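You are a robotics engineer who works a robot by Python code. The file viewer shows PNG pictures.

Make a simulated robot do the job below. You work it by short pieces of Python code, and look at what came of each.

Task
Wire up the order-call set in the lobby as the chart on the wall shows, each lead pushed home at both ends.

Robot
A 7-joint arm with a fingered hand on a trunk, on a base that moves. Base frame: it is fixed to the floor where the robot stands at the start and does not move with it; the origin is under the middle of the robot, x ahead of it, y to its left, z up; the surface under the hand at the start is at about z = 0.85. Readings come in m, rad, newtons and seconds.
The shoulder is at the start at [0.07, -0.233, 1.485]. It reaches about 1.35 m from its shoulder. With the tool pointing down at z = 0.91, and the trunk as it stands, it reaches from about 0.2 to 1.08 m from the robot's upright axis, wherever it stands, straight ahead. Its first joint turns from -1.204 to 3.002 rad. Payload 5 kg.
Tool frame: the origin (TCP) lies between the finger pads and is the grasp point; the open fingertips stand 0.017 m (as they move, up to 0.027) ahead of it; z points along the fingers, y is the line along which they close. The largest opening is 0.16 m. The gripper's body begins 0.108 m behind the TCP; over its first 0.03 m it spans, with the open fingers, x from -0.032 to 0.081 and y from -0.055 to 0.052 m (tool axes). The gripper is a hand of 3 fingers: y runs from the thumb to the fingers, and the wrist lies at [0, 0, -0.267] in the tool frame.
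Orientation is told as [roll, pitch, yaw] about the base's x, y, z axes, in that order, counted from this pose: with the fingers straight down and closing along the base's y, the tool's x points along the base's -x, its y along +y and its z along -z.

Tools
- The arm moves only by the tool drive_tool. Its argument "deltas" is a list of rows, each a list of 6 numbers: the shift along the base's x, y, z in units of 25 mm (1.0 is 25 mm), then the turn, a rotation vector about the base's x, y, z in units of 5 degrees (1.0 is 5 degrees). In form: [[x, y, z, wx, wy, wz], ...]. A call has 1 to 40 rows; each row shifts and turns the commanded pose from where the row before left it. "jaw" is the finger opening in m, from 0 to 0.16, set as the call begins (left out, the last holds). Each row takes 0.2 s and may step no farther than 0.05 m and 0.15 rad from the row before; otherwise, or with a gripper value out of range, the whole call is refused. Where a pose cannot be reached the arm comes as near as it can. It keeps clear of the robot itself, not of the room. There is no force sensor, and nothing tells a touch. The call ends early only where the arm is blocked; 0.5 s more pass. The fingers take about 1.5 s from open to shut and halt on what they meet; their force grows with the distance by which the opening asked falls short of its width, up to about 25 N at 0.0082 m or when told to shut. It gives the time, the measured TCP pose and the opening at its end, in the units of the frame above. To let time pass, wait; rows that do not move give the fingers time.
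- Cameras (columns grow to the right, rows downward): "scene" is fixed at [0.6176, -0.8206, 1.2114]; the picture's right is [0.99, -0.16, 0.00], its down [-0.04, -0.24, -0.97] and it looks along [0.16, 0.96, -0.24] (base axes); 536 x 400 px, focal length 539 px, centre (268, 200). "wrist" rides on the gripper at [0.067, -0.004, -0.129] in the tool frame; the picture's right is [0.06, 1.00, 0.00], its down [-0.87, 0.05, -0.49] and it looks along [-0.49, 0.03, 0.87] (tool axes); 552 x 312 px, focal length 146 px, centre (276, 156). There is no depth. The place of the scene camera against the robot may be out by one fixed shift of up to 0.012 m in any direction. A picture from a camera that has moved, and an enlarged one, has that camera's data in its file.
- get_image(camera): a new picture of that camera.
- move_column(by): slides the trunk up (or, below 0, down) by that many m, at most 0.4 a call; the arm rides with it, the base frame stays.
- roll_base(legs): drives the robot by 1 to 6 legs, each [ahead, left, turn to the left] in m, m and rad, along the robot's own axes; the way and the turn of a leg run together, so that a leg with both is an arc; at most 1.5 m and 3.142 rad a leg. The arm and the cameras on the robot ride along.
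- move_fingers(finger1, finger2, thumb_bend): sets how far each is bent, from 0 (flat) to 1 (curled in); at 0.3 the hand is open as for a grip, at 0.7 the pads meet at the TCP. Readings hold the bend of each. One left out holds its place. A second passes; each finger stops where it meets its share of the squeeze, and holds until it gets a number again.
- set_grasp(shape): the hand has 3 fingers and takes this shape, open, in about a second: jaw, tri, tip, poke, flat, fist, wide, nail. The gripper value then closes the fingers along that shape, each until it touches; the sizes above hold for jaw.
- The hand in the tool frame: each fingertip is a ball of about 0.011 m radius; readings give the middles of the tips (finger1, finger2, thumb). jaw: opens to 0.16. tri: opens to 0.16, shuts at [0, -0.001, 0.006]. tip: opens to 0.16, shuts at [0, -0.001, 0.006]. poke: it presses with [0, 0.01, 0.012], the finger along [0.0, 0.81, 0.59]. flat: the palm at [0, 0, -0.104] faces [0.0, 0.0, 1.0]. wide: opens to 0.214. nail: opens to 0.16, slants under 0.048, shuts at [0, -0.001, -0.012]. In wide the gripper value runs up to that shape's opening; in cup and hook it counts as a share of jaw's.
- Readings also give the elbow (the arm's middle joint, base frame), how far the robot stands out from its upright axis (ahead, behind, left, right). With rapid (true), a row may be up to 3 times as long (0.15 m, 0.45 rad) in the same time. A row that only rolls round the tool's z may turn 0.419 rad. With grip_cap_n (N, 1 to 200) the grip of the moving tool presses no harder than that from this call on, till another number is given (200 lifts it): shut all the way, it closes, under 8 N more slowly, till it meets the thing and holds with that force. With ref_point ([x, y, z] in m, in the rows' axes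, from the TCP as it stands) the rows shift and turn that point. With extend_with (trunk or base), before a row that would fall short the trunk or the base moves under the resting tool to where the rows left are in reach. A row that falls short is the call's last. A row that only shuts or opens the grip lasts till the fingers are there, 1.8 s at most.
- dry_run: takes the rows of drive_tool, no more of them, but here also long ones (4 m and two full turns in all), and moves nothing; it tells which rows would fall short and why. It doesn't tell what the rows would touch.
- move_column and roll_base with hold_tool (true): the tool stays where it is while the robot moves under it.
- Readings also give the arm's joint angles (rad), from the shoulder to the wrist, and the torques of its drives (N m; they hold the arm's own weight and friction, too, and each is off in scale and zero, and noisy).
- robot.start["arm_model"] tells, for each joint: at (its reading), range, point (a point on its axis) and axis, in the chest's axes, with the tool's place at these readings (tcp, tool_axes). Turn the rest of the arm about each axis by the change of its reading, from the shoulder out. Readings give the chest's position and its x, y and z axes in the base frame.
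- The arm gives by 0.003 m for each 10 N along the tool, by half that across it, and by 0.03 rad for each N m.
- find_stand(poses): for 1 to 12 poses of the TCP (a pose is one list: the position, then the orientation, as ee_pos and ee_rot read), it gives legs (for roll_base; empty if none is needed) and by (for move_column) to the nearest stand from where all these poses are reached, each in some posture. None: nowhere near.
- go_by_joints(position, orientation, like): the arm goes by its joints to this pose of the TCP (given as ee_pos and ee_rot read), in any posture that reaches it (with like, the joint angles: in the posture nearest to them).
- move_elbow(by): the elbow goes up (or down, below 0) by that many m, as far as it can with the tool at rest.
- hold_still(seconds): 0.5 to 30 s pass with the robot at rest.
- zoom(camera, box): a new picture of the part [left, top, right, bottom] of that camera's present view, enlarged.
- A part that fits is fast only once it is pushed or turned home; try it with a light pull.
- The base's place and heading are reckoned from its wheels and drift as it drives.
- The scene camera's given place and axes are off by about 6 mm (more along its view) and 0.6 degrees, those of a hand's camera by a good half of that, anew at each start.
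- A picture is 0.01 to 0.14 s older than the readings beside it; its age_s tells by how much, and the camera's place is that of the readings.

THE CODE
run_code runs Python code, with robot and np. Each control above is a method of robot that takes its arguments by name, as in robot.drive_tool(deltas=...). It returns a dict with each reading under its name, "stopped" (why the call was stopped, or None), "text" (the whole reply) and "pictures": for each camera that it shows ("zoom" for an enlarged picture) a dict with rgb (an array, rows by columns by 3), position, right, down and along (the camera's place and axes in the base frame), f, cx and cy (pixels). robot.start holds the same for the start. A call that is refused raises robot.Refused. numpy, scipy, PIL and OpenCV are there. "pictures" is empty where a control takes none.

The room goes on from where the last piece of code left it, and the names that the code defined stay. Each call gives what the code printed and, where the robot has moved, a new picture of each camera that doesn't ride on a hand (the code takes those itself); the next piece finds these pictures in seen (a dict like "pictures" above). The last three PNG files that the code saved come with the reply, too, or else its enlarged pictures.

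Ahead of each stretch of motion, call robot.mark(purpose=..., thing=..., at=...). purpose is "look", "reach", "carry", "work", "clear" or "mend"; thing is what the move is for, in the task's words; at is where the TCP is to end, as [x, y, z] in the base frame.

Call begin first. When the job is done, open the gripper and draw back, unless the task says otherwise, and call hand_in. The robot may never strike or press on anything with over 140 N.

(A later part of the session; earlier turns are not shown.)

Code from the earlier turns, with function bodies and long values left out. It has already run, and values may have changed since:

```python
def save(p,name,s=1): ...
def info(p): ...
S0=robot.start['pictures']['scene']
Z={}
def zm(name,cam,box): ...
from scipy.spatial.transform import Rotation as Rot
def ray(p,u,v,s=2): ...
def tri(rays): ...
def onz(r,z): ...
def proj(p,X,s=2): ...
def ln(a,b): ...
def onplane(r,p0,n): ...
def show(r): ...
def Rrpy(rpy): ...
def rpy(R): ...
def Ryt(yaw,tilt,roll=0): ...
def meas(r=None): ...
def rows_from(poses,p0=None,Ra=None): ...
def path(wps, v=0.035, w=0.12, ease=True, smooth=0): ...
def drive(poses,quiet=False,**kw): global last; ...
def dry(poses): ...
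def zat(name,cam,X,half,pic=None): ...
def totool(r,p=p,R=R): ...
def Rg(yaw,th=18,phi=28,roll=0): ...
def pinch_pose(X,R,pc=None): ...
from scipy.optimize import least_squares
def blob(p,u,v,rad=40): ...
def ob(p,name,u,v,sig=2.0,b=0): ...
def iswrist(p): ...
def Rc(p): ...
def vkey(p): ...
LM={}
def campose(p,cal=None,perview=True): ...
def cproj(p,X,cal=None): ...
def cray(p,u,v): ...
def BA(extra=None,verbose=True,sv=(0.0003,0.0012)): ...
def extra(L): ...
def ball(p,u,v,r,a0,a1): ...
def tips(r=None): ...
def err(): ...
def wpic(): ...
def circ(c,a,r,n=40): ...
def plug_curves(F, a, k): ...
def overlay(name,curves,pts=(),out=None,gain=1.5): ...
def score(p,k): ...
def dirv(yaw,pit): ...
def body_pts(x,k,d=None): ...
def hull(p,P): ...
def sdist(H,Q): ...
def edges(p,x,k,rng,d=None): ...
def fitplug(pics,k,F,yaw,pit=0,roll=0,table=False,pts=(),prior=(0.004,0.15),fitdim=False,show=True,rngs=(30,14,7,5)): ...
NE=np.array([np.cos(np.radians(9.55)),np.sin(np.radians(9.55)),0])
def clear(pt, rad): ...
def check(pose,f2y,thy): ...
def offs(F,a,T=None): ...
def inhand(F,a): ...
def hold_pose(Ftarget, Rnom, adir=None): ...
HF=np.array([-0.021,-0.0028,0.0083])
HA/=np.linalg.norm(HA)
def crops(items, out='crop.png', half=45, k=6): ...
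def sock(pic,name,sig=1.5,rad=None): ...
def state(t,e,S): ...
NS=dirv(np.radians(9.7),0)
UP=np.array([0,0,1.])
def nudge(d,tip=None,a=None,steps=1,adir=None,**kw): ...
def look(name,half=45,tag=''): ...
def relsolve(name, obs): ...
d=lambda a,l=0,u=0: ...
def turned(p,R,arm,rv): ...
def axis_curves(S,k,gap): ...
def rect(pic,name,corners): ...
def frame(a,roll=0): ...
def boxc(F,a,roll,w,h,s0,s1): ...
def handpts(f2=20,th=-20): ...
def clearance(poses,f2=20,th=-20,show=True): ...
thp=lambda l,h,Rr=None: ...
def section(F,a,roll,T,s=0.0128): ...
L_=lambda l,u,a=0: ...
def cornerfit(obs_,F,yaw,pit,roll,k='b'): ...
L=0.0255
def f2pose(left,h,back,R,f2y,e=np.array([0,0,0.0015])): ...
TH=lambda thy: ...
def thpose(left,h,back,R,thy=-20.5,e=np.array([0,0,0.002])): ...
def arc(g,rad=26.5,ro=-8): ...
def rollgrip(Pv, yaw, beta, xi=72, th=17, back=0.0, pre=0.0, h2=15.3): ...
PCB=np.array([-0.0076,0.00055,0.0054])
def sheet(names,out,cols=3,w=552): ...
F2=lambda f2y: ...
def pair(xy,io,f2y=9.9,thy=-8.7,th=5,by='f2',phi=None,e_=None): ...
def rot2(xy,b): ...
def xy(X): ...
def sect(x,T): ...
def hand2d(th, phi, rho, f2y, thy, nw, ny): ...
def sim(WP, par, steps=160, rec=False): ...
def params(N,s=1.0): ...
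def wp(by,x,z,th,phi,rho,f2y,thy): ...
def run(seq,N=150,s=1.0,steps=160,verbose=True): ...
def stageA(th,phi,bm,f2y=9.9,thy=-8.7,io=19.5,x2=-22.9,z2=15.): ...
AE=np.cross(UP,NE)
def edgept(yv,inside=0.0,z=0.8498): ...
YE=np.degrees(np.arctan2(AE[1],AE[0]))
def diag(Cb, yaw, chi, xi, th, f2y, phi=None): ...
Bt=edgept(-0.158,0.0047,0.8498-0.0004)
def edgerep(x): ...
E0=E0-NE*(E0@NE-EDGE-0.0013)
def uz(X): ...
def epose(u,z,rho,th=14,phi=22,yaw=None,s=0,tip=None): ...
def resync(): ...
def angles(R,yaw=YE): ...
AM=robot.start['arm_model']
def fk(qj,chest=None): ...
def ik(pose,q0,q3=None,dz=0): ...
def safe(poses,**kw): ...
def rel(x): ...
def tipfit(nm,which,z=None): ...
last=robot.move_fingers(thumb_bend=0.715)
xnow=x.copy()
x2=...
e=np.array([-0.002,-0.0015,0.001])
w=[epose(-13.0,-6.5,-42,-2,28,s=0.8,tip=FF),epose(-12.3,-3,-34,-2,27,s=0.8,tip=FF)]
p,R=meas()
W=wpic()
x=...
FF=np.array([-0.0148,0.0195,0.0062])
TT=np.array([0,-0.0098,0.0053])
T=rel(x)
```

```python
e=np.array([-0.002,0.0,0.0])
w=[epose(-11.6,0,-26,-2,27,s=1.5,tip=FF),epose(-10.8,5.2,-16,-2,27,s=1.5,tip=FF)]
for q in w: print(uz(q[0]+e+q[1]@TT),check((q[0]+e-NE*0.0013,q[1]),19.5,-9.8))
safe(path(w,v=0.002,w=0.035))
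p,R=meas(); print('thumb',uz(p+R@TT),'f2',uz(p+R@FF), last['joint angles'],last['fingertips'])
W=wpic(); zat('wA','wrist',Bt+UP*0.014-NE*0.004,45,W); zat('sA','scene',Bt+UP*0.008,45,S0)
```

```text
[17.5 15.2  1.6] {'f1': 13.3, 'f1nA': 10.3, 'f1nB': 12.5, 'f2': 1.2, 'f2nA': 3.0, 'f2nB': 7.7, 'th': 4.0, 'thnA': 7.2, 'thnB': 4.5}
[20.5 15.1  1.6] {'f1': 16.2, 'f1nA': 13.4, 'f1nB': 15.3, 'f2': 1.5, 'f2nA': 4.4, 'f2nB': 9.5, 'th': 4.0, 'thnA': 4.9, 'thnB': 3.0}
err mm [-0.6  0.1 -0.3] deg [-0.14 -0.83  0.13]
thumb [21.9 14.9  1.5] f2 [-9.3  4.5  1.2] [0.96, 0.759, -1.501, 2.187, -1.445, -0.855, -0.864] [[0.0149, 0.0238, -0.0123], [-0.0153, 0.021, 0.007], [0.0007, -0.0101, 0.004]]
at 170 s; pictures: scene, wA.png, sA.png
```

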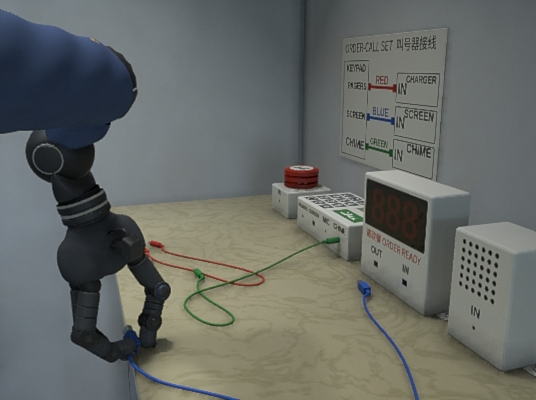

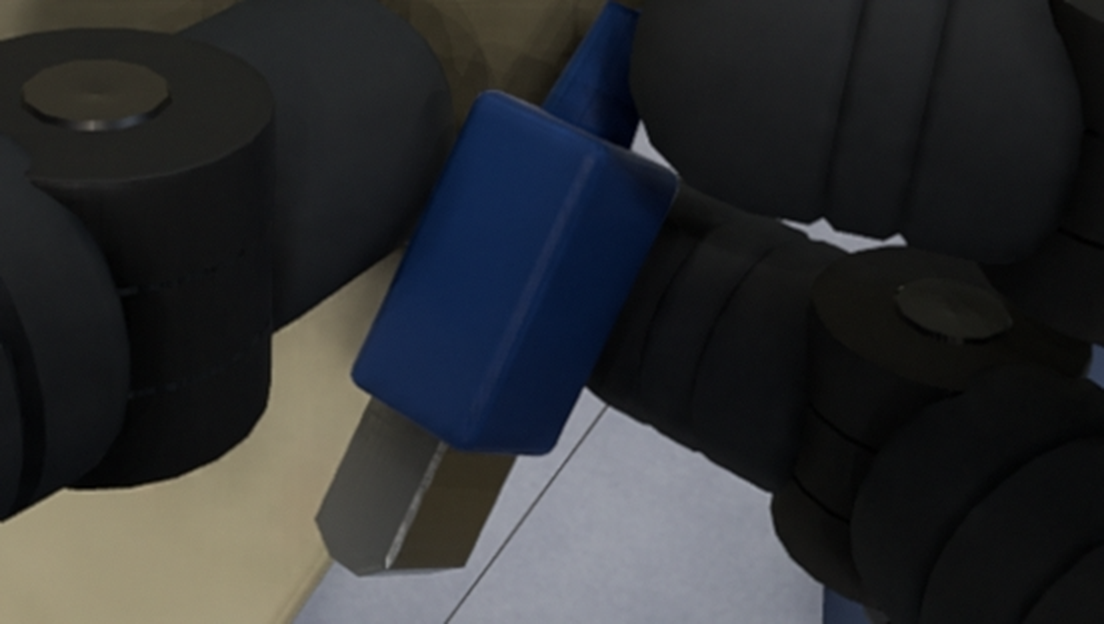

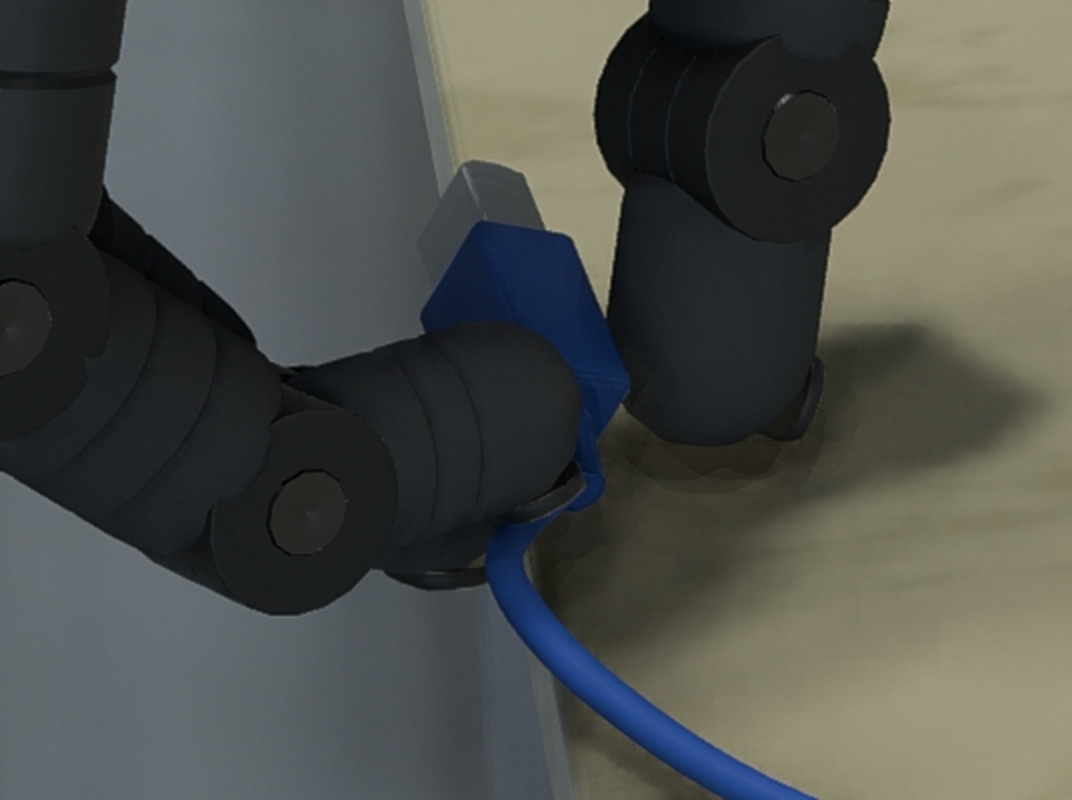

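```python
import inspect
show(last) if False else None
print(last.keys())
```

```text
dict_keys(['stopped', 'text', 'clock', 'ee_pos', 'ee_rot', 'finger_gap', 'shape', 'bend', 'fingertips', 'joint angles', 'joint torques', 'elbow', "joints allow a turn about the tool's z of", 'trunk travel left (down, up)', 'robot x, y, heading', 'stands out', 'chest position', 'chest axes', 'pictures'])
at 170 s; pictures: none, as the robot has not moved
```

```python
print(FF,TT,e,PCB,HF,HA,E0,Bt)
p,R=meas(); print(p,angles(R))
pw=wpic(); save(pw,'w.png',2)
ps=robot.get_image(camera='scene')['pictures']['scene']; save(ps,'s.png',2)
z=zat('sB','scene',E0+UP*0.01,30,S0); save(Z['sB'],'sz.png',2)
```

```text
[-0.0148  0.0195  0.0062] [ 0.     -0.0098  0.0053] [-0.002  0.     0.   ] [-0.0076  0.0006  0.0054] [-0.021  -0.0028  0.0083] [-0.868 -0.44   0.23 ] [ 0.5419 -0.1622  0.8498] [ 0.5447 -0.158   0.8494]
[ 0.5542 -0.163   0.8674] [ -2.2242  27.2057 -16.8072]
at 170 s; pictures: s.png, sB.png, sz.png
```

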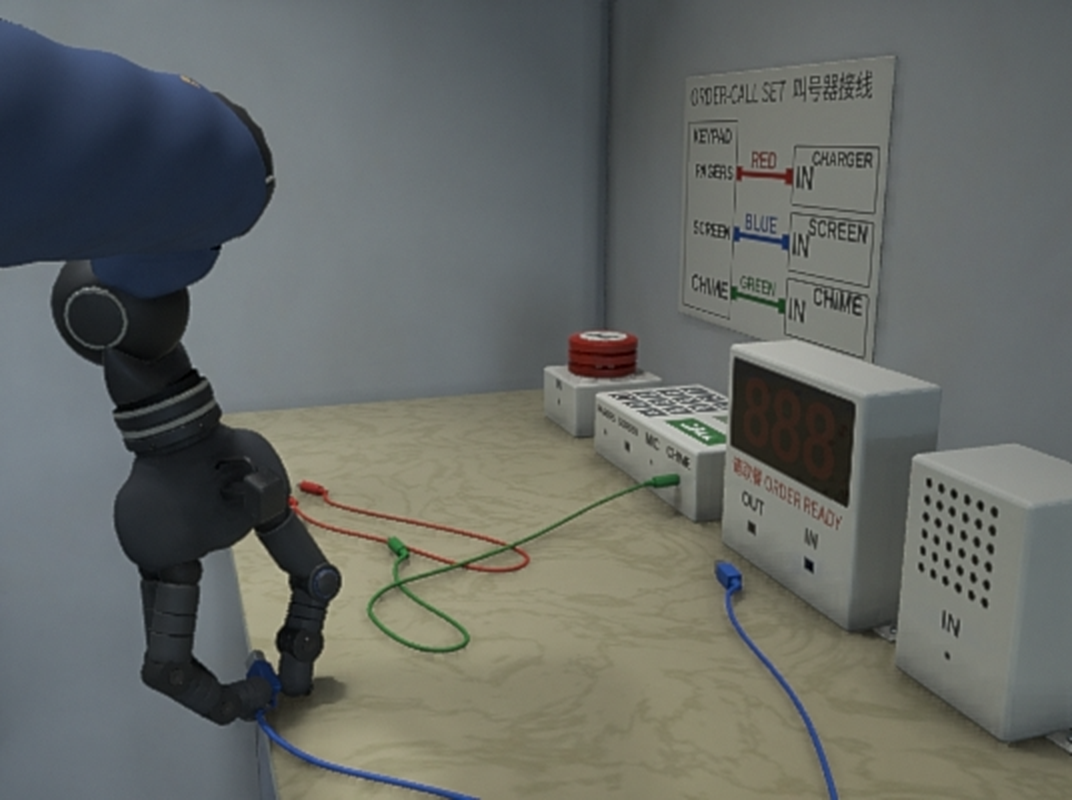

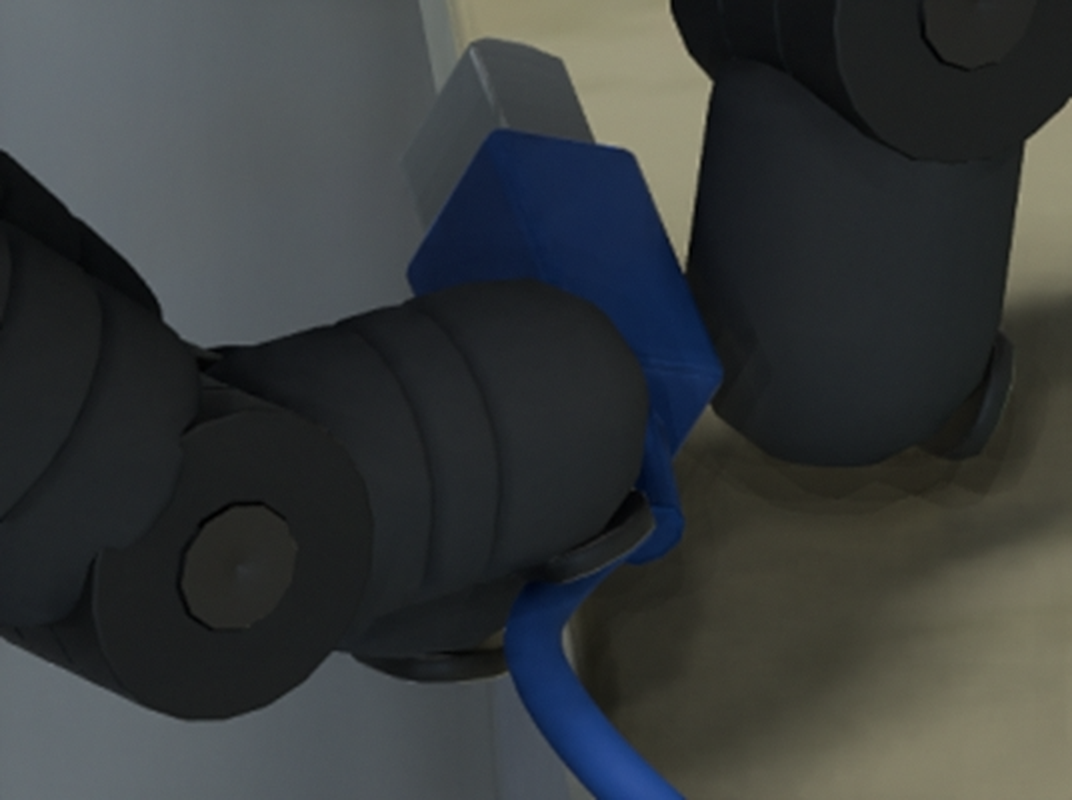

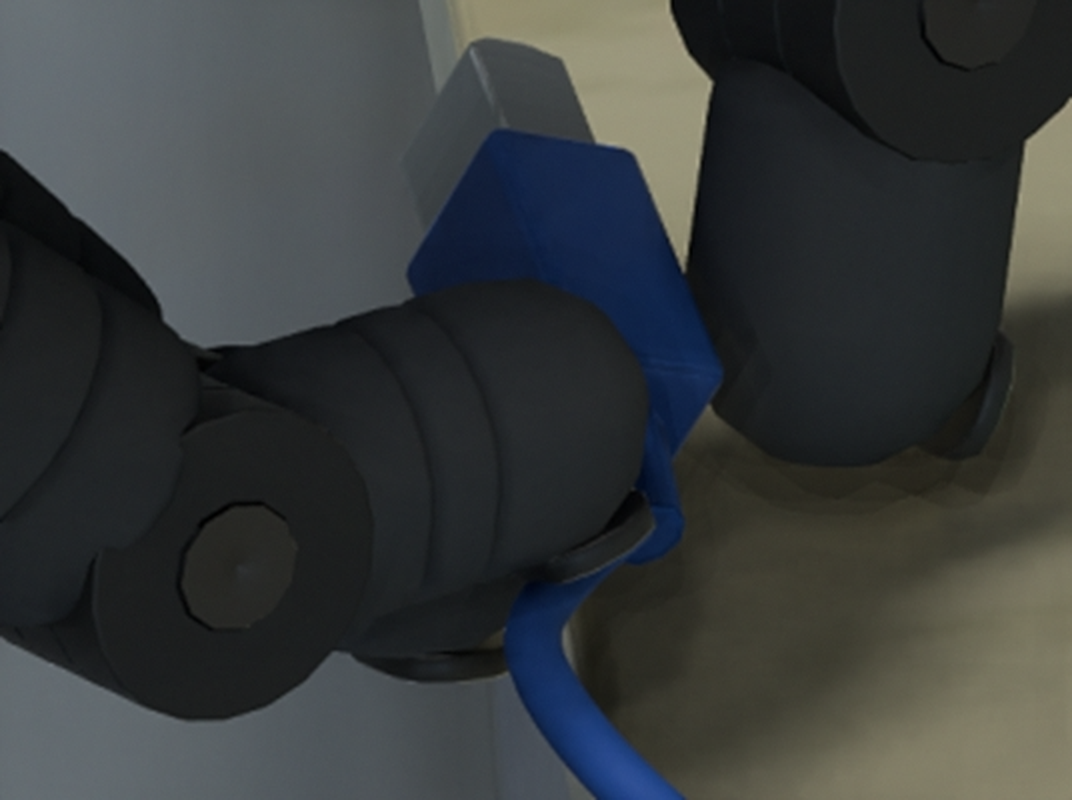

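```python
pw=wpic(); zat('wB','wrist',E0+UP*0.014+NE*0.002,46,pw)
save(pw,'w.png',2)
```

```text
at 170 s; pictures: wB.png, w.png
```

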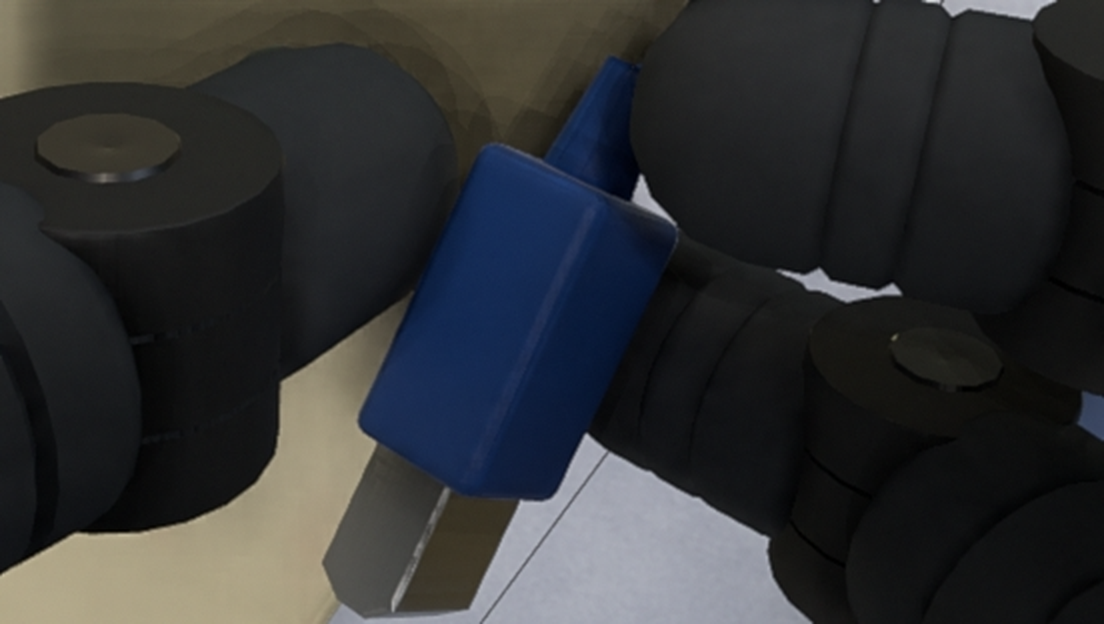

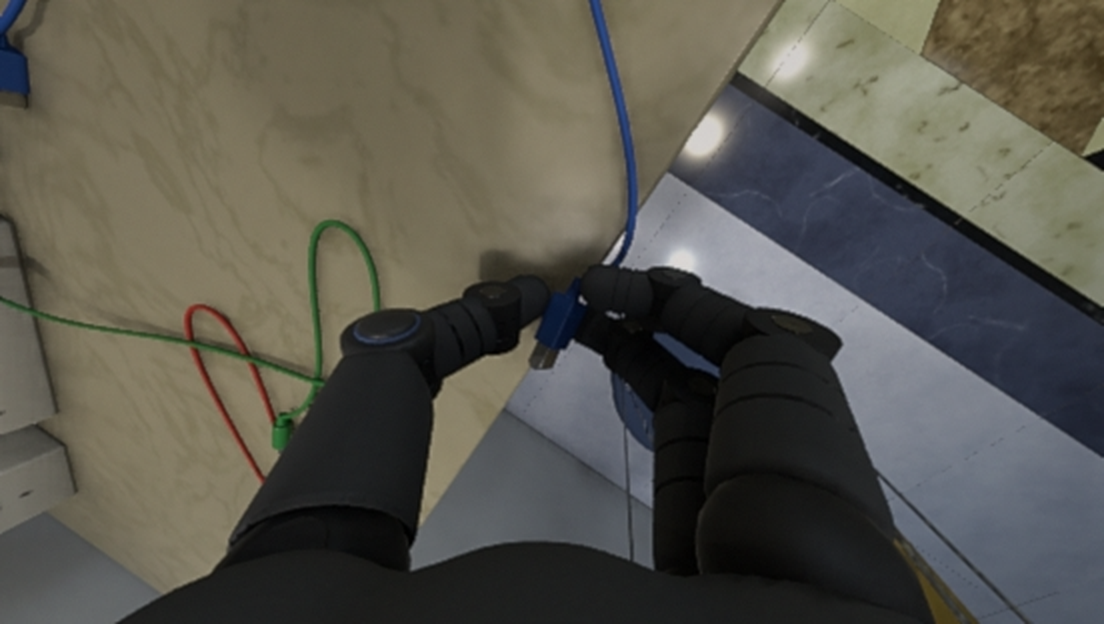

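```python
x=cornerfit([('wB',0,-1,1,359,424),('wB',0,1,1,472,496),('wB',0,1,-1,553,496),('wB',0.0255,-1,1,487,146),('wB',0.0255,1,1,597,201),('wB',0.0255,1,-1,678,229),
 ('sB',0,1,1,497,130),('sB',0,-1,1,632,150),('sB',0,1,-1,409,272),('sB',0.0255,-1,1,721,378)],E0+UP*0.02+AE*0.012,110,15,25)
edgerep(x); T=rel(x)
tipfit('wB',2)
```

```text
[ 0.5392 -0.1508  0.8716] [109.6032  16.1745  26.6215] [-5.  8. -4.  7.  2. 10. -2. -6. 11. -1.  7. -1. -2. -0.  5.  2.  0.  5. 13.  1.]
s 0 [[-8.5, 18.2], [2.4, 12.8], [9.5, 25.4]] (BL,BR,TR)
s 0.0128 [[-6.4, 14.7], [4.5, 9.2], [11.7, 21.8]] (BL,BR,TR)
s 0.0255 [[-4.2, 11.1], [6.7, 5.7], [13.8, 18.3]] (BL,BR,TR)
f1 left/up/behind [16.3  7.8 34. ]
f2 left/up/behind [  2.8 -17.2  13.4]
th left/up/behind [-19.6   6.8  15.5]
chi 110 gap -0.0 | xi -3 gap 1.7 | iota 46.9
thumb [ 1.  -9.3  5.3] n 40 med 0.1
at 170 s; pictures: none, as the robot has not moved
```

```python
p,R=meas()
for nm,t in [('f1',(14.8,23.5,-12.2)),('f1nA',(9,18.2,1.6)),('f1nB',(21,18.2,1.6)),('f2',FF*1000),('f2nA',(-9,19.5,20.6)),('f2nB',(-21,19.5,20.6)),('th',TT*1000)]:
    print(nm,uz(p+R@np.array(t)/1000))
a_=dirv(x[3],x[4]); print('front',uz(x[:3]),'rear',uz(x[:3]-a_*0.0255),'boot tip',uz(x[:3]-a_*0.039))
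print([ (j['range']) for j in robot.start['arm_model']['joints']] if 'joints' in robot.start['arm_model'] else robot.start['arm_model'].keys())
print(last['trunk travel left (down, up)'],last['elbow'],last['robot x, y, heading'])
for th in(-8,-2,4,10):
  for phi in (18,27):
    for rho in(-46,-55):
        P=path([epose(-13,-4.5,rho,th,phi)],v=0.01,w=0.1)
        r=robot.dry_run(deltas=rows_from(P)); print(th,phi,rho,len(P),r['text'][:160].replace('\n',' '))
```

```text
f1 [ -5.3  26.1 -26.2]
f1nA [  0.7  13.2 -19.2]
f1nB [  5.8  15.2 -29.8]
f2 [-9.3  4.5  1.2]
f2nA [-2.6 -8.3 -4.5]
f2nB [ -7.8 -10.3   6.2]
th [21.9 14.9  1.5]
front [-0.8 21.8 11.8] rear [  3.5  14.7 -12.3] boot tip [  5.8  11.  -25.1]
dict_keys(['at', 'range', 'point', 'axis', 'slides', 'tcp', 'tool_axes'])
[-0.875, 0.065] [0.4245, -0.592, 1.2375] [-0.0001, -0.0002, -0.001]
-8 18 -46 8 every row is in reach fingertips at the last pose, as now bent (base frame): [[0.501, -0.192, 0.839], [0.508, -0.164, 0.819], [0.53, -0.165, 0.846]]
-8 18 -55 10 would fall short: row 8, 9 (row 8: joint 5, 7 at its end (1 is at the shoulder); short by 0.006 m and 0.087 rad; another posture of the arm reaches the last pos
-8 27 -46 8 every row is in reach fingertips at the last pose, as now bent (base frame): [[0.504, -0.196, 0.843], [0.508, -0.169, 0.82], [0.53, -0.165, 0.846]]
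-8 27 -55 9 every row is in reach fingertips at the last pose, as now bent (base frame): [[0.505, -0.195, 0.838], [0.512, -0.168, 0.817], [0.53, -0.164, 0.846]]
-2 18 -46 8 every row is in reach fingertips at the last pose, as now bent (base frame): [[0.503, -0.194, 0.838], [0.507, -0.164, 0.82], [0.53, -0.165, 0.846]]
-2 18 -55 10 every row is in reach fingertips at the last pose, as now bent (base frame): [[0.504, -0.193, 0.832], [0.511, -0.163, 0.816], [0.529, -0.165, 0.846]]
-2 27 -46 8 every row is in reach fingertips at the last pose, as now bent (base frame): [[0.506, -0.197, 0.84], [0.508, -0.169, 0.819], [0.53, -0.165, 0.846]]
-2 27 -55 9 would fall short: row 8 (row 8: joint 5, 7 at its end (1 is at the shoulder); short by 0.004 m and 0.07 rad; another posture of the arm reaches the last pose; w
4 18 -46 8 every row is in reach fingertips at the last pose, as now bent (base frame): [[0.505, -0.195, 0.836], [0.507, -0.164, 0.82], [0.53, -0.165, 0.846]]
4 18 -55 10 every row is in reach fingertips at the last pose, as now bent (base frame): [[0.507, -0.195, 0.831], [0.511, -0.163, 0.817], [0.529, -0.165, 0.846]]
4 27 -46 8 every row is in reach fingertips at the last pose, as now bent (base frame): [[0.509, -0.199, 0.839], [0.508, -0.169, 0.82], [0.53, -0.165, 0.846]]
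4 27 -55 9 every row is in reach fingertips at the last pose, as now bent (base frame): [[0.51, -0.199, 0.834], [0.512, -0.168, 0.816], [0.529, -0.165, 0.846]]
10 18 -46 8 every row is in reach fingertips at the last pose, as now bent (base frame): [[0.507, -0.196, 0.834], [0.506, -0.164, 0.821], [0.53, -0.165, 0.846]]
10 18 -55 10 every row is in reach fingertips at the last pose, as now bent (base frame): [[0.509, -0.196, 0.83], [0.511, -0.163, 0.817], [0.53, -0.165, 0.846]]
10 27 -46 8 every row is in reach fingertips at the last pose, as now bent (base frame): [[0.511, -0.2, 0.836], [0.508, -0.169, 0.819], [0.53, -0.165, 0.846]]
10 27 -55 10 every row is in reach fingertips at the last pose, as now bent (base frame): [[0.513, -0.199, 0.832], [0.512, -0.168, 0.816], [0.53, -0.165, 0.846]]
at 170 s; pictures: scene
```

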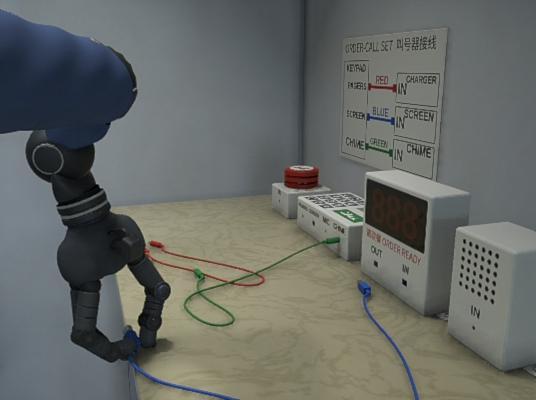

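```python
print(robot.start['arm_model']['range'])
for yaw in (YE,YE+8):
 for th in(-6,-2,3):
  for phi in (20,27):
    for rho in(-48,-55):
        P=path([epose(-13,-4.5,rho,th,phi,yaw,1,FF)],v=0.01,w=0.1)
        r=robot.dry_run(deltas=rows_from(P)); ok=r['text'].startswith('every')
        c=check((P[-1][0]+e,P[-1][1]),19.5,-18)
        print(round(yaw),th,phi,rho,len(P),'OK' if ok else r['text'][:120].replace('\n',' '),{k:c[k] for k in('f2','f2nA','f2nB','f1nA','f1nB')})
```

```text
[[-1.15192, 2.96706], [-0.40143, 2.56563], [-2.56563, 2.56563], [0.03491, 2.51327], [-1.46608, 1.46608], [-2.00713, 2.00713], [-3.00197, 3.00197]]
100 -6 20 -48 8 OK {'f2': 1.2, 'f2nA': 0.2, 'f2nB': 2.0, 'f1nA': 12.6, 'f1nB': 13.8}
100 -6 20 -55 10 would fall short: row 7, 9 (row 7: joint 3 at its end (1 is at the shoulder); short by 0.002 m and 0.07 rad; another pos {'f2': 1.2, 'f2nA': -0.7, 'f2nB': 0.7, 'f1nA': 13.8, 'f1nB': 15.2}
100 -6 27 -48 8 OK {'f2': 1.2, 'f2nA': -0.3, 'f2nB': 2.5, 'f1nA': 12.3, 'f1nB': 14.7}
100 -6 27 -55 9 OK {'f2': 1.2, 'f2nA': -1.1, 'f2nB': 1.1, 'f1nA': 13.7, 'f1nB': 16.3}
100 -2 20 -48 8 OK {'f2': 1.2, 'f2nA': -0.2, 'f2nB': 2.3, 'f1nA': 11.1, 'f1nB': 11.5}
100 -2 20 -55 9 OK {'f2': 1.2, 'f2nA': -1.1, 'f2nB': 1.0, 'f1nA': 12.3, 'f1nB': 13.0}
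100 -2 27 -48 8 OK {'f2': 1.3, 'f2nA': -0.6, 'f2nB': 2.7, 'f1nA': 10.9, 'f1nB': 12.8}
100 -2 27 -55 9 would fall short: row 8 (row 8: joint 5, 7 at its end (1 is at the shoulder); short by 0.002 m and 0.07 rad; another pos {'f2': 1.2, 'f2nA': -1.5, 'f2nB': 1.4, 'f1nA': 12.3, 'f1nB': 14.3}
100 3 20 -48 8 OK {'f2': 1.3, 'f2nA': -0.5, 'f2nB': 2.7, 'f1nA': 9.2, 'f1nB': 8.7}
100 3 20 -55 9 OK {'f2': 1.2, 'f2nA': -1.5, 'f2nB': 1.4, 'f1nA': 10.4, 'f1nB': 10.2}
100 3 27 -48 8 OK {'f2': 1.3, 'f2nA': -0.9, 'f2nB': 3.1, 'f1nA': 9.1, 'f1nB': 10.5}
100 3 27 -55 9 OK {'f2': 1.3, 'f2nA': -1.8, 'f2nB': 1.8, 'f1nA': 10.5, 'f1nB': 12.0}
108 -6 20 -48 8 OK {'f2': 1.3, 'f2nA': -0.7, 'f2nB': 2.7, 'f1nA': 10.2, 'f1nB': 11.5}
108 -6 20 -55 9 OK {'f2': 1.2, 'f2nA': -1.5, 'f2nB': 1.4, 'f1nA': 11.3, 'f1nB': 12.5}
108 -6 27 -48 8 OK {'f2': 1.3, 'f2nA': -1.1, 'f2nB': 3.2, 'f1nA': 10.5, 'f1nB': 13.6}
108 -6 27 -55 9 OK {'f2': 1.3, 'f2nA': -1.9, 'f2nB': 1.8, 'f1nA': 11.7, 'f1nB': 14.6}
108 -2 20 -48 8 OK {'f2': 1.3, 'f2nA': -0.9, 'f2nB': 3.1, 'f1nA': 8.7, 'f1nB': 9.5}
108 -2 20 -55 9 OK {'f2': 1.3, 'f2nA': -1.8, 'f2nB': 1.8, 'f1nA': 9.8, 'f1nB': 10.5}
108 -2 27 -48 8 OK {'f2': 1.3, 'f2nA': -1.3, 'f2nB': 3.5, 'f1nA': 9.1, 'f1nB': 12.0}
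108 -2 27 -55 9 OK {'f2': 1.3, 'f2nA': -2.1, 'f2nB': 2.2, 'f1nA': 10.3, 'f1nB': 13.0}
108 3 20 -48 8 OK {'f2': 1.3, 'f2nA': -1.1, 'f2nB': 3.7, 'f1nA': 6.7, 'f1nB': 7.2}
108 3 20 -55 9 OK {'f2': 1.3, 'f2nA': -2.0, 'f2nB': 2.4, 'f1nA': 7.9, 'f1nB': 8.2}
108 3 27 -48 8 OK {'f2': 1.3, 'f2nA': -1.4, 'f2nB': 4.1, 'f1nA': 7.4, 'f1nB': 10.2}
108 3 27 -55 10 OK {'f2': 1.3, 'f2nA': -2.3, 'f2nB': 2.7, 'f1nA': 8.6, 'f1nB': 11.3}
at 170 s; pictures: scene
```

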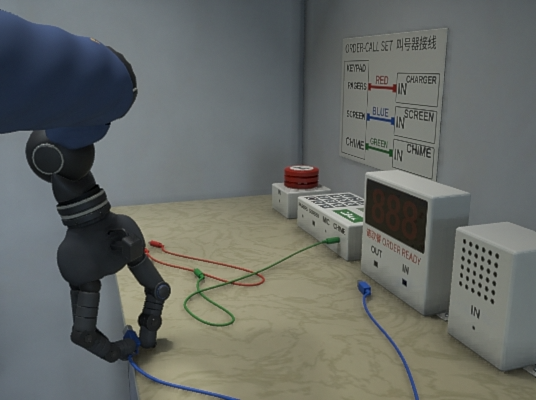

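```python
A1=epose(-11.2,1.0,-22,-3,25.5,YE,1.2,FF); A2=epose(-11.6,-4,-31,-4,23.5,YE,1.2,FF)
P=path([A1,A2],v=0.004,w=0.06)
print(len(P))
for q in P[::2]+[P[-1]]:
    c=check((q[0]+e,q[1]),19.5,-9.3); print({k:c[k] for k in('f2','f2nA','f2nB','f1nA','f1nB','th','thnA','thnB')})
r=robot.dry_run(deltas=rows_from(P)); print(r['text'][:100])
```

```text
7
{'f2': 0.1, 'f2nA': 2.9, 'f2nB': 8.0, 'f1nA': 12.9, 'f1nB': 14.9, 'th': 3.7, 'thnA': 4.8, 'thnB': 2.8}
{'f2': -0.5, 'f2nA': 2.3, 'f2nB': 6.9, 'f1nA': 10.5, 'f1nB': 12.8, 'th': 2.9, 'thnA': 5.1, 'thnB': 2.7}
{'f2': -0.2, 'f2nA': 1.5, 'f2nB': 5.5, 'f1nA': 8.5, 'f1nB': 10.7, 'th': 2.5, 'thnA': 6.2, 'thnB': 3.3}
{'f2': -0.1, 'f2nA': 1.1, 'f2nB': 4.8, 'f1nA': 7.8, 'f1nB': 9.6, 'th': 2.3, 'thnA': 6.8, 'thnB': 3.7}
{'f2': -0.1, 'f2nA': 1.1, 'f2nB': 4.8, 'f1nA': 7.8, 'f1nB': 9.6, 'th': 2.3, 'thnA': 6.8, 'thnB': 3.7}
every row is in reach
fingertips at the last pose, as now bent (base frame): [[0.533, -0.191, 0.867]
at 170 s; pictures: scene
```

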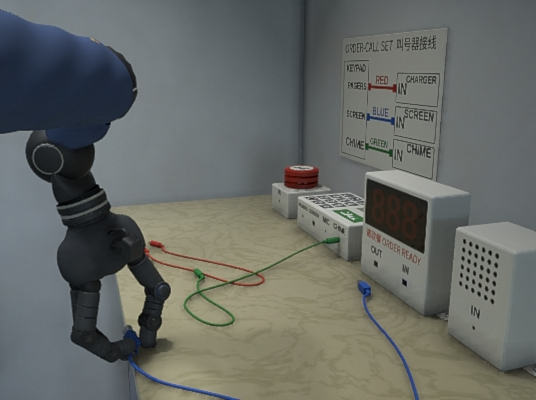

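```python
e=np.array([-0.001,0,0.0])
A1=epose(-11.3,1.0,-22,-3,25.5,YE,1.2,FF); A2=epose(-11.8,-3.8,-31,-4,23.5,YE,1.2,FF)
robot.mark(purpose='mend',thing='blue lead, first plug',at=[float(v) for v in A2[0]])
safe(path([A1,A2],v=0.003,w=0.05))
def view(k,X=None,hw=46,hs=30):
    X=E0+UP*0.008 if X is None else X
    pw=wpic(); zat('w'+k,'wrist',X,hw,pw); zat('s'+k,'scene',X,hs,S0)
    p,R=meas(); print('f2',uz(p+R@FF),'th',uz(p+R@TT),angles(R),np.round(last['joint angles'],2))
view('C')
```

```text
err mm [-0.7 -0.  -0.4] deg [-0.13 -0.94 -0.08]
f2 [-11.3  -4.5   1.1] th [16.  13.7 -0.7] [ -4.2847  23.5826 -31.9147] [ 0.96  0.81 -1.68  2.26 -1.12 -1.22 -0.96]
at 173 s; pictures: scene, wC.png, sC.png
```

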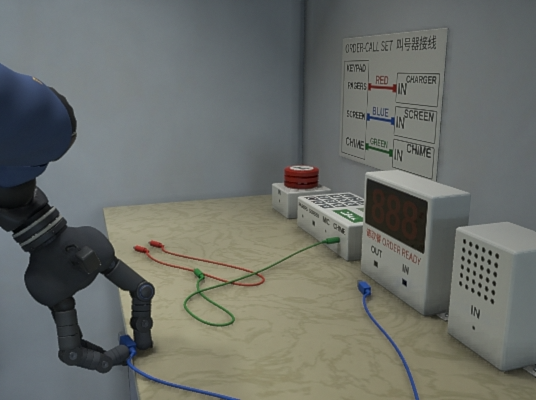

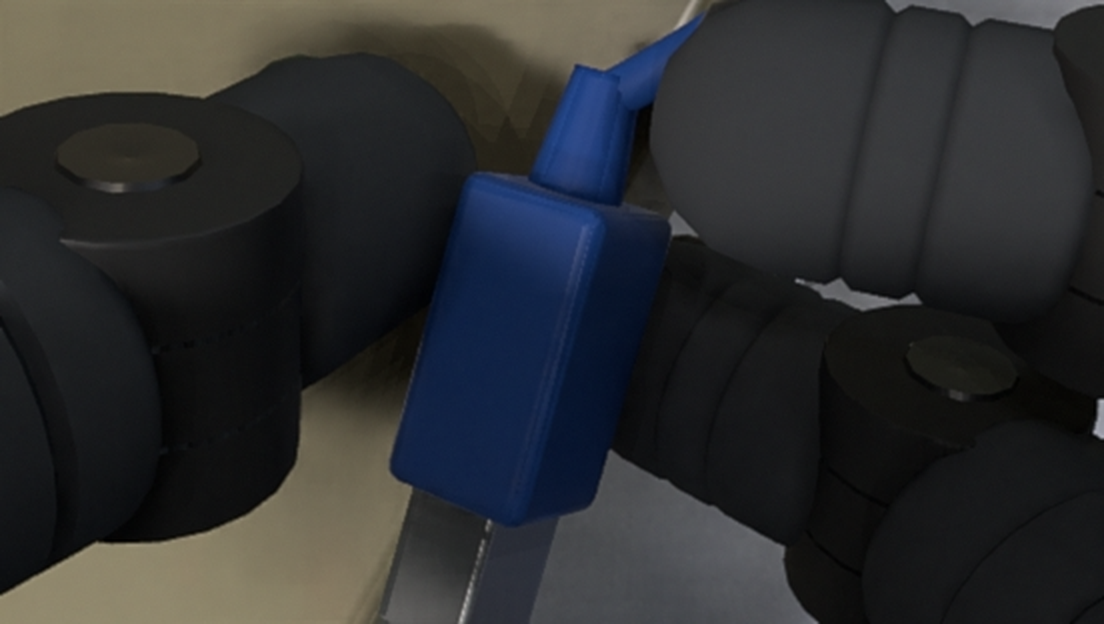

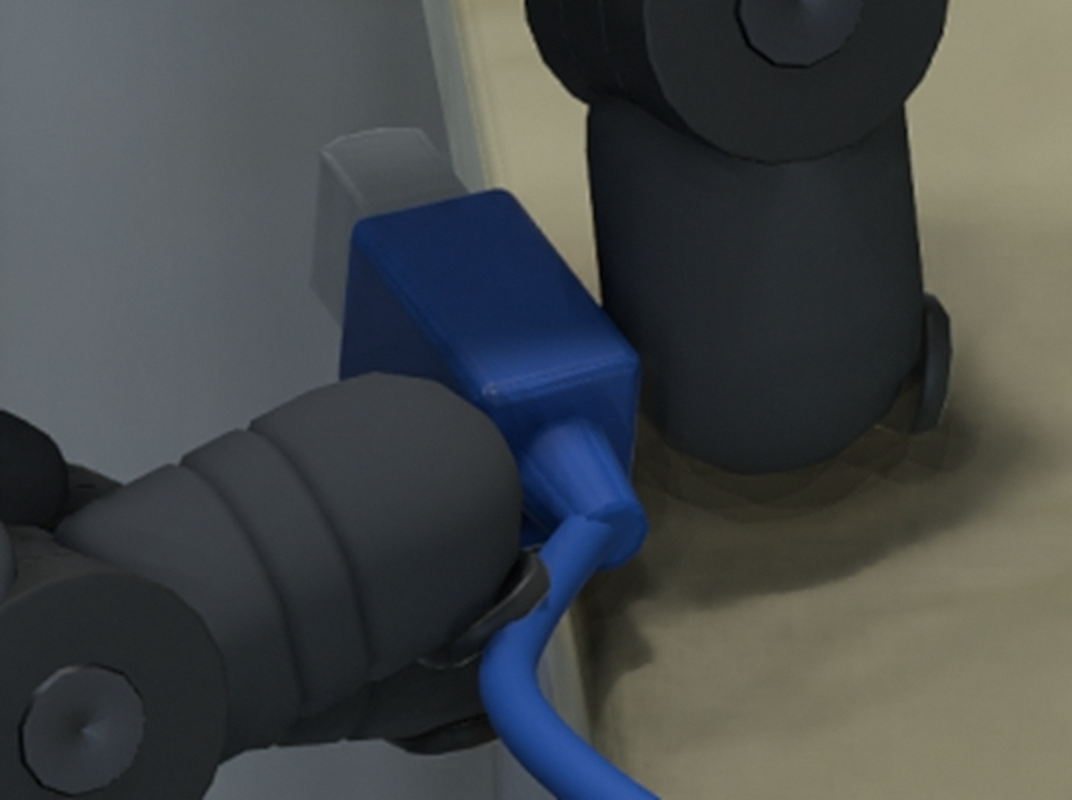

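```python
x=cornerfit([('wC',0,-1,1,391,473),('wC',0,1,1,515,524),('wC',0,1,-1,594,503),('wC',0.0255,-1,1,470,175),('wC',0.0255,1,1,597,212),('wC',0.0255,1,-1,670,218),
 ('sC',0,1,1,356,224),('sC',0,-1,1,508,191),('sC',0.0255,1,1,490,395),('sC',0.0255,-1,1,637,355)],E0+UP*0.012+AE*0.012,105,10,5)
edgerep(x); T=rel(x)
```

```text
[ 0.5324 -0.152   0.8646] [116.8463   5.5981   3.2583] [-2.  5.  4. 11.  1.  2. -2. -5.  9.  4.  7. -5.  2.  2.  5. -3.  1. -1. 12. -2.]
s 0 [[-13.1, 7.8], [-1.0, 7.1], [0.2, 21.7]] (BL,BR,TR)
s 0.0128 [[-9.3, 6.6], [2.8, 5.9], [4.0, 20.5]] (BL,BR,TR)
s 0.0255 [[-5.5, 5.3], [6.5, 4.6], [7.8, 19.2]] (BL,BR,TR)
f1 left/up/behind [18.6  4.7 33.6]
f2 left/up/behind [  5.5 -18.6  10.9]
th left/up/behind [-18.9   1.9  18.9]
chi 94 gap 0.8 | xi -24 gap 2.1 | iota 40.0
at 173 s; pictures: none, as the robot has not moved
```

```python
def ok(P):
    r=robot.dry_run(deltas=rows_from(P)); return 'OK' if r['text'].startswith('every') else r['text'][:110].replace('\n',' ')
print(ok(path([epose(-11.8,-3.8,-31,-16,23.5,YE,1.2,FF)],v=0.01,w=0.1)))
for yaw in (112,122):
 for th in(4,12):
    for rho in(-50,-62,-75):
        P=path([epose(-13.5,-4.5,rho,th,22,yaw,1,FF)],v=0.01,w=0.1)
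        c=check((P[-1][0]+e,P[-1][1]),19.5,-18)
        print(round(yaw),th,rho,len(P),ok(P),{k:c[k] for k in('f2','f2nA','f2nB','thnA','thnB')})
```

```text
OK
112 4 -50 7 OK {'f2': 1.8, 'f2nA': -1.1, 'f2nB': 4.7, 'thnA': 24.9, 'thnB': 22.0}
112 4 -62 9 OK {'f2': 1.8, 'f2nA': -2.4, 'f2nB': 2.7, 'thnA': 32.8, 'thnB': 29.2}
112 4 -75 11 OK {'f2': 1.8, 'f2nA': -3.2, 'f2nB': 1.1, 'thnA': 39.5, 'thnB': 35.3}
112 12 -50 8 OK {'f2': 1.8, 'f2nA': -1.0, 'f2nB': 5.9, 'thnA': 24.9, 'thnB': 22.9}
112 12 -62 10 OK {'f2': 1.8, 'f2nA': -2.4, 'f2nB': 4.0, 'thnA': 32.8, 'thnB': 29.9}
112 12 -75 11 OK {'f2': 1.8, 'f2nA': -3.2, 'f2nB': 2.5, 'thnA': 39.5, 'thnB': 35.7}
122 4 -50 8 OK {'f2': 1.8, 'f2nA': -1.2, 'f2nB': 6.3, 'thnA': 24.9, 'thnB': 22.0}
122 4 -62 10 OK {'f2': 1.8, 'f2nA': -2.4, 'f2nB': 4.4, 'thnA': 32.8, 'thnB': 29.2}
122 4 -75 12 OK {'f2': 1.8, 'f2nA': -3.1, 'f2nB': 2.9, 'thnA': 39.5, 'thnB': 35.3}
122 12 -50 9 OK {'f2': 1.8, 'f2nA': -0.7, 'f2nB': 7.7, 'thnA': 24.9, 'thnB': 22.9}
122 12 -62 11 OK {'f2': 1.8, 'f2nA': -2.0, 'f2nB': 6.0, 'thnA': 32.8, 'thnB': 29.9}
122 12 -75 12 OK {'f2': 1.8, 'f2nA': -2.8, 'f2nB': 4.5, 'thnA': 39.5, 'thnB': 35.7}
at 173 s; pictures: scene
```

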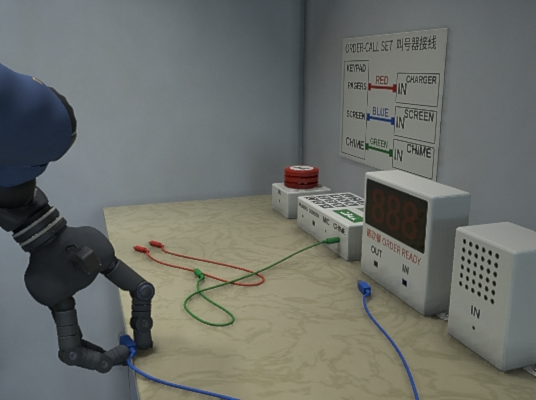

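```python
A=epose(-11.8,-3.8,-31,-14,23.5,YE,0.3,FF)
robot.mark(purpose='mend',thing='blue lead, first plug',at=[float(v) for v in A[0]])
safe(path([A],v=0.003,w=0.05))
view('D')
p,R=meas()
for nm,t in [('f1',(14.8,23.5,-12.2)),('f1nA',(9,18.2,1.6)),('f1nB',(21,18.2,1.6))]: print(nm,uz(p+R@np.array(t)/1000))
```

```text
err mm [ 1.1  1.6 -0. ] deg [ 0.07 -0.77  0.16]
f2 [-9.2 -4.   1.5] th [18.  14.4 -0. ] [-13.9716  23.6694 -31.81  ] [ 1.46  0.27 -2.39  2.23 -1.48 -1.04  0.15]
f1 [-15.3  21.4 -21.9]
f1nA [ -5.1   9.8 -18.1]
f1nB [ -2.4  14.6 -28.7]
at 176 s; pictures: scene, wD.png, sD.png
```

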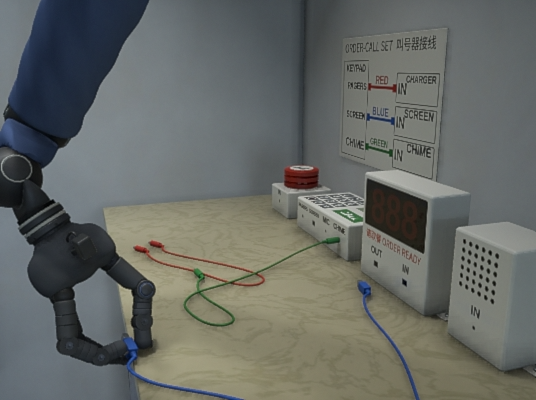

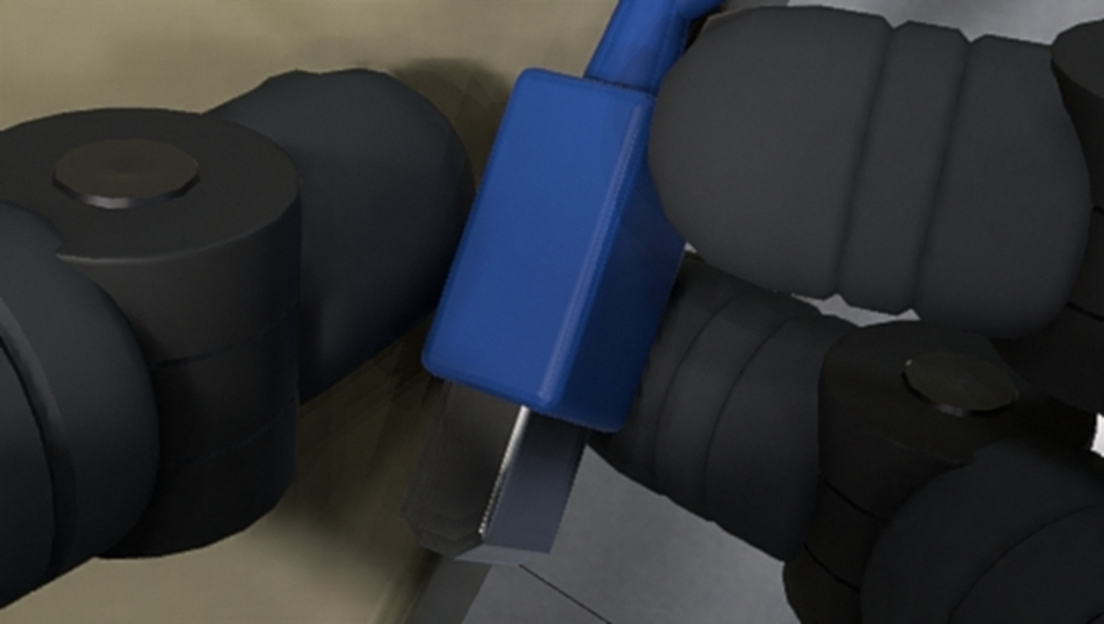

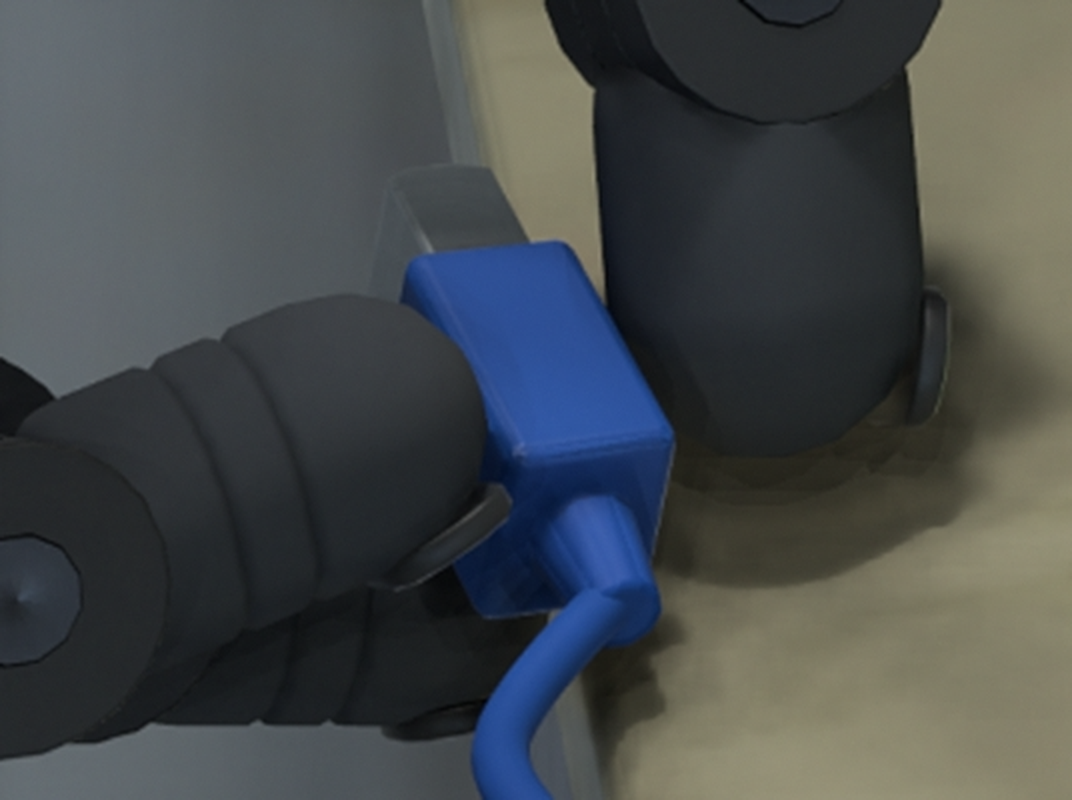

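```python
x=cornerfit([('wD',0,-1,1,423,364),('wD',0,1,1,547,404),('wD',0,1,-1,622,429),('wD',0.0255,-1,1,521,71),('wD',0.0255,1,1,645,95),
 ('sD',0,1,1,413,259),('sD',0,-1,1,563,242),('sD',0.0255,1,1,519,455),('sD',0.0255,-1,1,673,435),('sD',0.0255,1,-1,483,615)],E0+UP*0.012+AE*0.010,110,8,5)
edgerep(x); T=rel(x)
print(last['joint torques'],last['elbow'],last['fingertips'],last['bend'])
print(ok(path([epose(-14,-4.5,-60,8,22,115,1,FF)],v=0.01,w=0.1)))
```

```text
[ 0.5357 -0.1582  0.8641] [112.3908   9.0329  11.3609] [ -5.   4.  -2.  10.   4.   3.  -2. -10.   5.  -3.  -4.  -2.   3.   1.  -1.  -2.   6.   1.  -0.   6.]
s 0 [[-11.9, 8.4], [0.1, 6.0], [3.5, 20.2]] (BL,BR,TR)
s 0.0128 [[-9.1, 6.4], [3.0, 4.0], [6.3, 18.2]] (BL,BR,TR)
s 0.0255 [[-6.3, 4.4], [5.7, 2.0], [9.1, 16.2]] (BL,BR,TR)
f1 left/up/behind [17.3  7.5 22.7]
f2 left/up/behind [  0.8 -18.2   5.5]
th left/up/behind [-21.    5.9  10. ]
chi 117 gap 1.7 | xi -6 gap 3.2 | iota 47.8
[46.07, 0.96, 8.86, 7.76, -1.06, -0.69, 0.25] [0.6121, -0.3601, 1.3979] [[0.0149, 0.0238, -0.0123], [-0.0146, 0.02, 0.0056], [0.0007, -0.0101, 0.004]] [0.69, 0.65, 0.7]
would fall short: row 4 (row 4: joint 3 at its end (1 is at the shoulder); short by 0.001 m and 0.087 rad; ano
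at 176 s; pictures: scene
```

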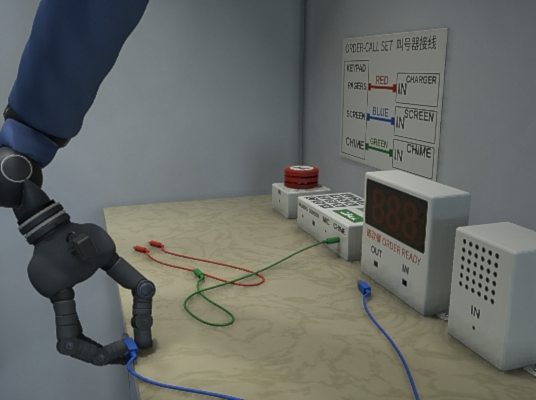

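```python
def Rf(yaw,th,phi,roll):
    y=np.radians(yaw); n=np.array([-np.sin(y),np.cos(y),0]); M=np.eye(3)-2*np.outer(n,n)
    return M@Rg(yaw,th,phi,-roll)@np.diag([-1.,1,1])
RNG=np.array(AM['range'])
def ikm(pose,q0,dz=0,db=(0,0),w=0.02):
    ch=(np.array(last['chest position'])+UP*dz+np.r_[db,0],np.array(last['chest axes']).T); mid=RNG.mean(1); hw=(RNG[:,1]-RNG[:,0])/2
    def res(q):
        p_,R_,_=fk(q,ch); return np.r_[(p_-pose[0])*30,3*Rot.from_matrix(R_@pose[1].T).as_rotvec(),w*(((q-mid)/hw)**3)[:6]]
    s=least_squares(res,q0); return s.x,fk(s.x,ch)[2][3],np.linalg.norm(s.fun[:6])
qC=np.array([0.96,0.81,-1.68,2.26,-1.12,-1.22,-0.96])
def follow(wps,q0,n=6,**kw):
    q=q0.copy(); prev=None
    for nm,ps in wps:
        if prev is not None:
            rv=Rot.from_matrix(ps[1]@prev[1].T).as_rotvec()
            for f in np.linspace(0,1,n+1)[1:-1]: q,_,_=ikm((prev[0]+f*(ps[0]-prev[0]),Rot.from_rotvec(rv*f).as_matrix()@prev[1]),q,**kw)
        q,el,er=ikm(ps,q,**kw); prev=ps; print(nm,np.round(q,2),'elbow',np.round(el,2),'err %.3f'%er)
Xp=E0+UP*0.008; Xs=LM['SCREEN']-NS*0.02; Xi=LM['scrIN']-NS*0.02
print('flipped')
for s in(1,-1):
    follow([('pick',(Xp,Rf(100,22,22,-62))),('up',(Xp+UP*0.05,Rf(80,22,22,-30))),('SCREEN',(Xs,Rf(9.7,25,22,10)))],qC+np.r_[np.zeros(6),s*np.pi])
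print('normal, yaw -80')
follow([('scrIN',(Xi,Rg(9.7,17,22,-10))),('up',(Xp+UP*0.05,Rg(-60,17,22,30))),('pick',(Xp,Rg(-80,17,22,62)))],np.array([0.9,0.8,-1.2,1.4,-0.9,-0.3,0.5]))
print('normal, yaw 100')
follow([('pick',(Xp,Rg(100,14,22,-58))),('up',(Xp+UP*0.05,Rg(80,17,22,-30))),('SCREEN',(Xs,Rg(9.7,17,22,10)))],qC)
```

```text
flipped
pick [ 0.04  1.05 -1.1   2.15  0.37 -0.33  1.21] elbow [ 0.1  -0.71  1.17] err 0.000
up [ 0.34  1.02 -0.97  2.34 -0.63 -0.94  2.42] elbow [ 0.2  -0.7   1.18] err 0.000
SCREEN [ 1.13  0.02 -1.46  1.16 -0.99 -0.65  4.24] elbow [ 0.58 -0.21  1.25] err 0.000
pick [ 0.04  1.05 -1.1   2.15  0.37 -0.33 -5.07] elbow [ 0.1  -0.71  1.17] err 0.000
up [ 0.34  1.02 -0.97  2.34 -0.63 -0.94 -3.86] elbow [ 0.2  -0.7   1.18] err 0.000
SCREEN [ 1.13  0.02 -1.46  1.16 -0.99 -0.65 -2.05] elbow [ 0.58 -0.21  1.25] err 0.000
normal, yaw -80
scrIN [ 1.41  0.29 -1.86  1.25 -1.12 -0.38  0.37] elbow [ 0.61 -0.36  1.38] err 0.000
up [ 1.5   0.48 -2.31  2.34 -1.23 -1.14  2.63] elbow [ 0.58 -0.47  1.42] err 0.001
pick [ 1.19 -0.63 -3.3   2.1  -1.84 -0.79  4.9 ] elbow [0.48 0.09 1.28] err 0.002
normal, yaw 100
pick [ 1.41  0.05 -2.95  2.16 -1.34 -1.93  0.64] elbow [ 0.62 -0.26  1.36] err 0.001
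up [ 1.29 -0.68 -3.7   2.31 -2.12 -1.68  2.74] elbow [0.49 0.1  1.33] err 0.010
SCREEN [ 1.02 -0.56 -4.97  0.19 -2.42 -3.02  6.23] elbow [0.5  0.03 1.23] err 0.238
at 176 s; pictures: none, as the robot has not moved
```

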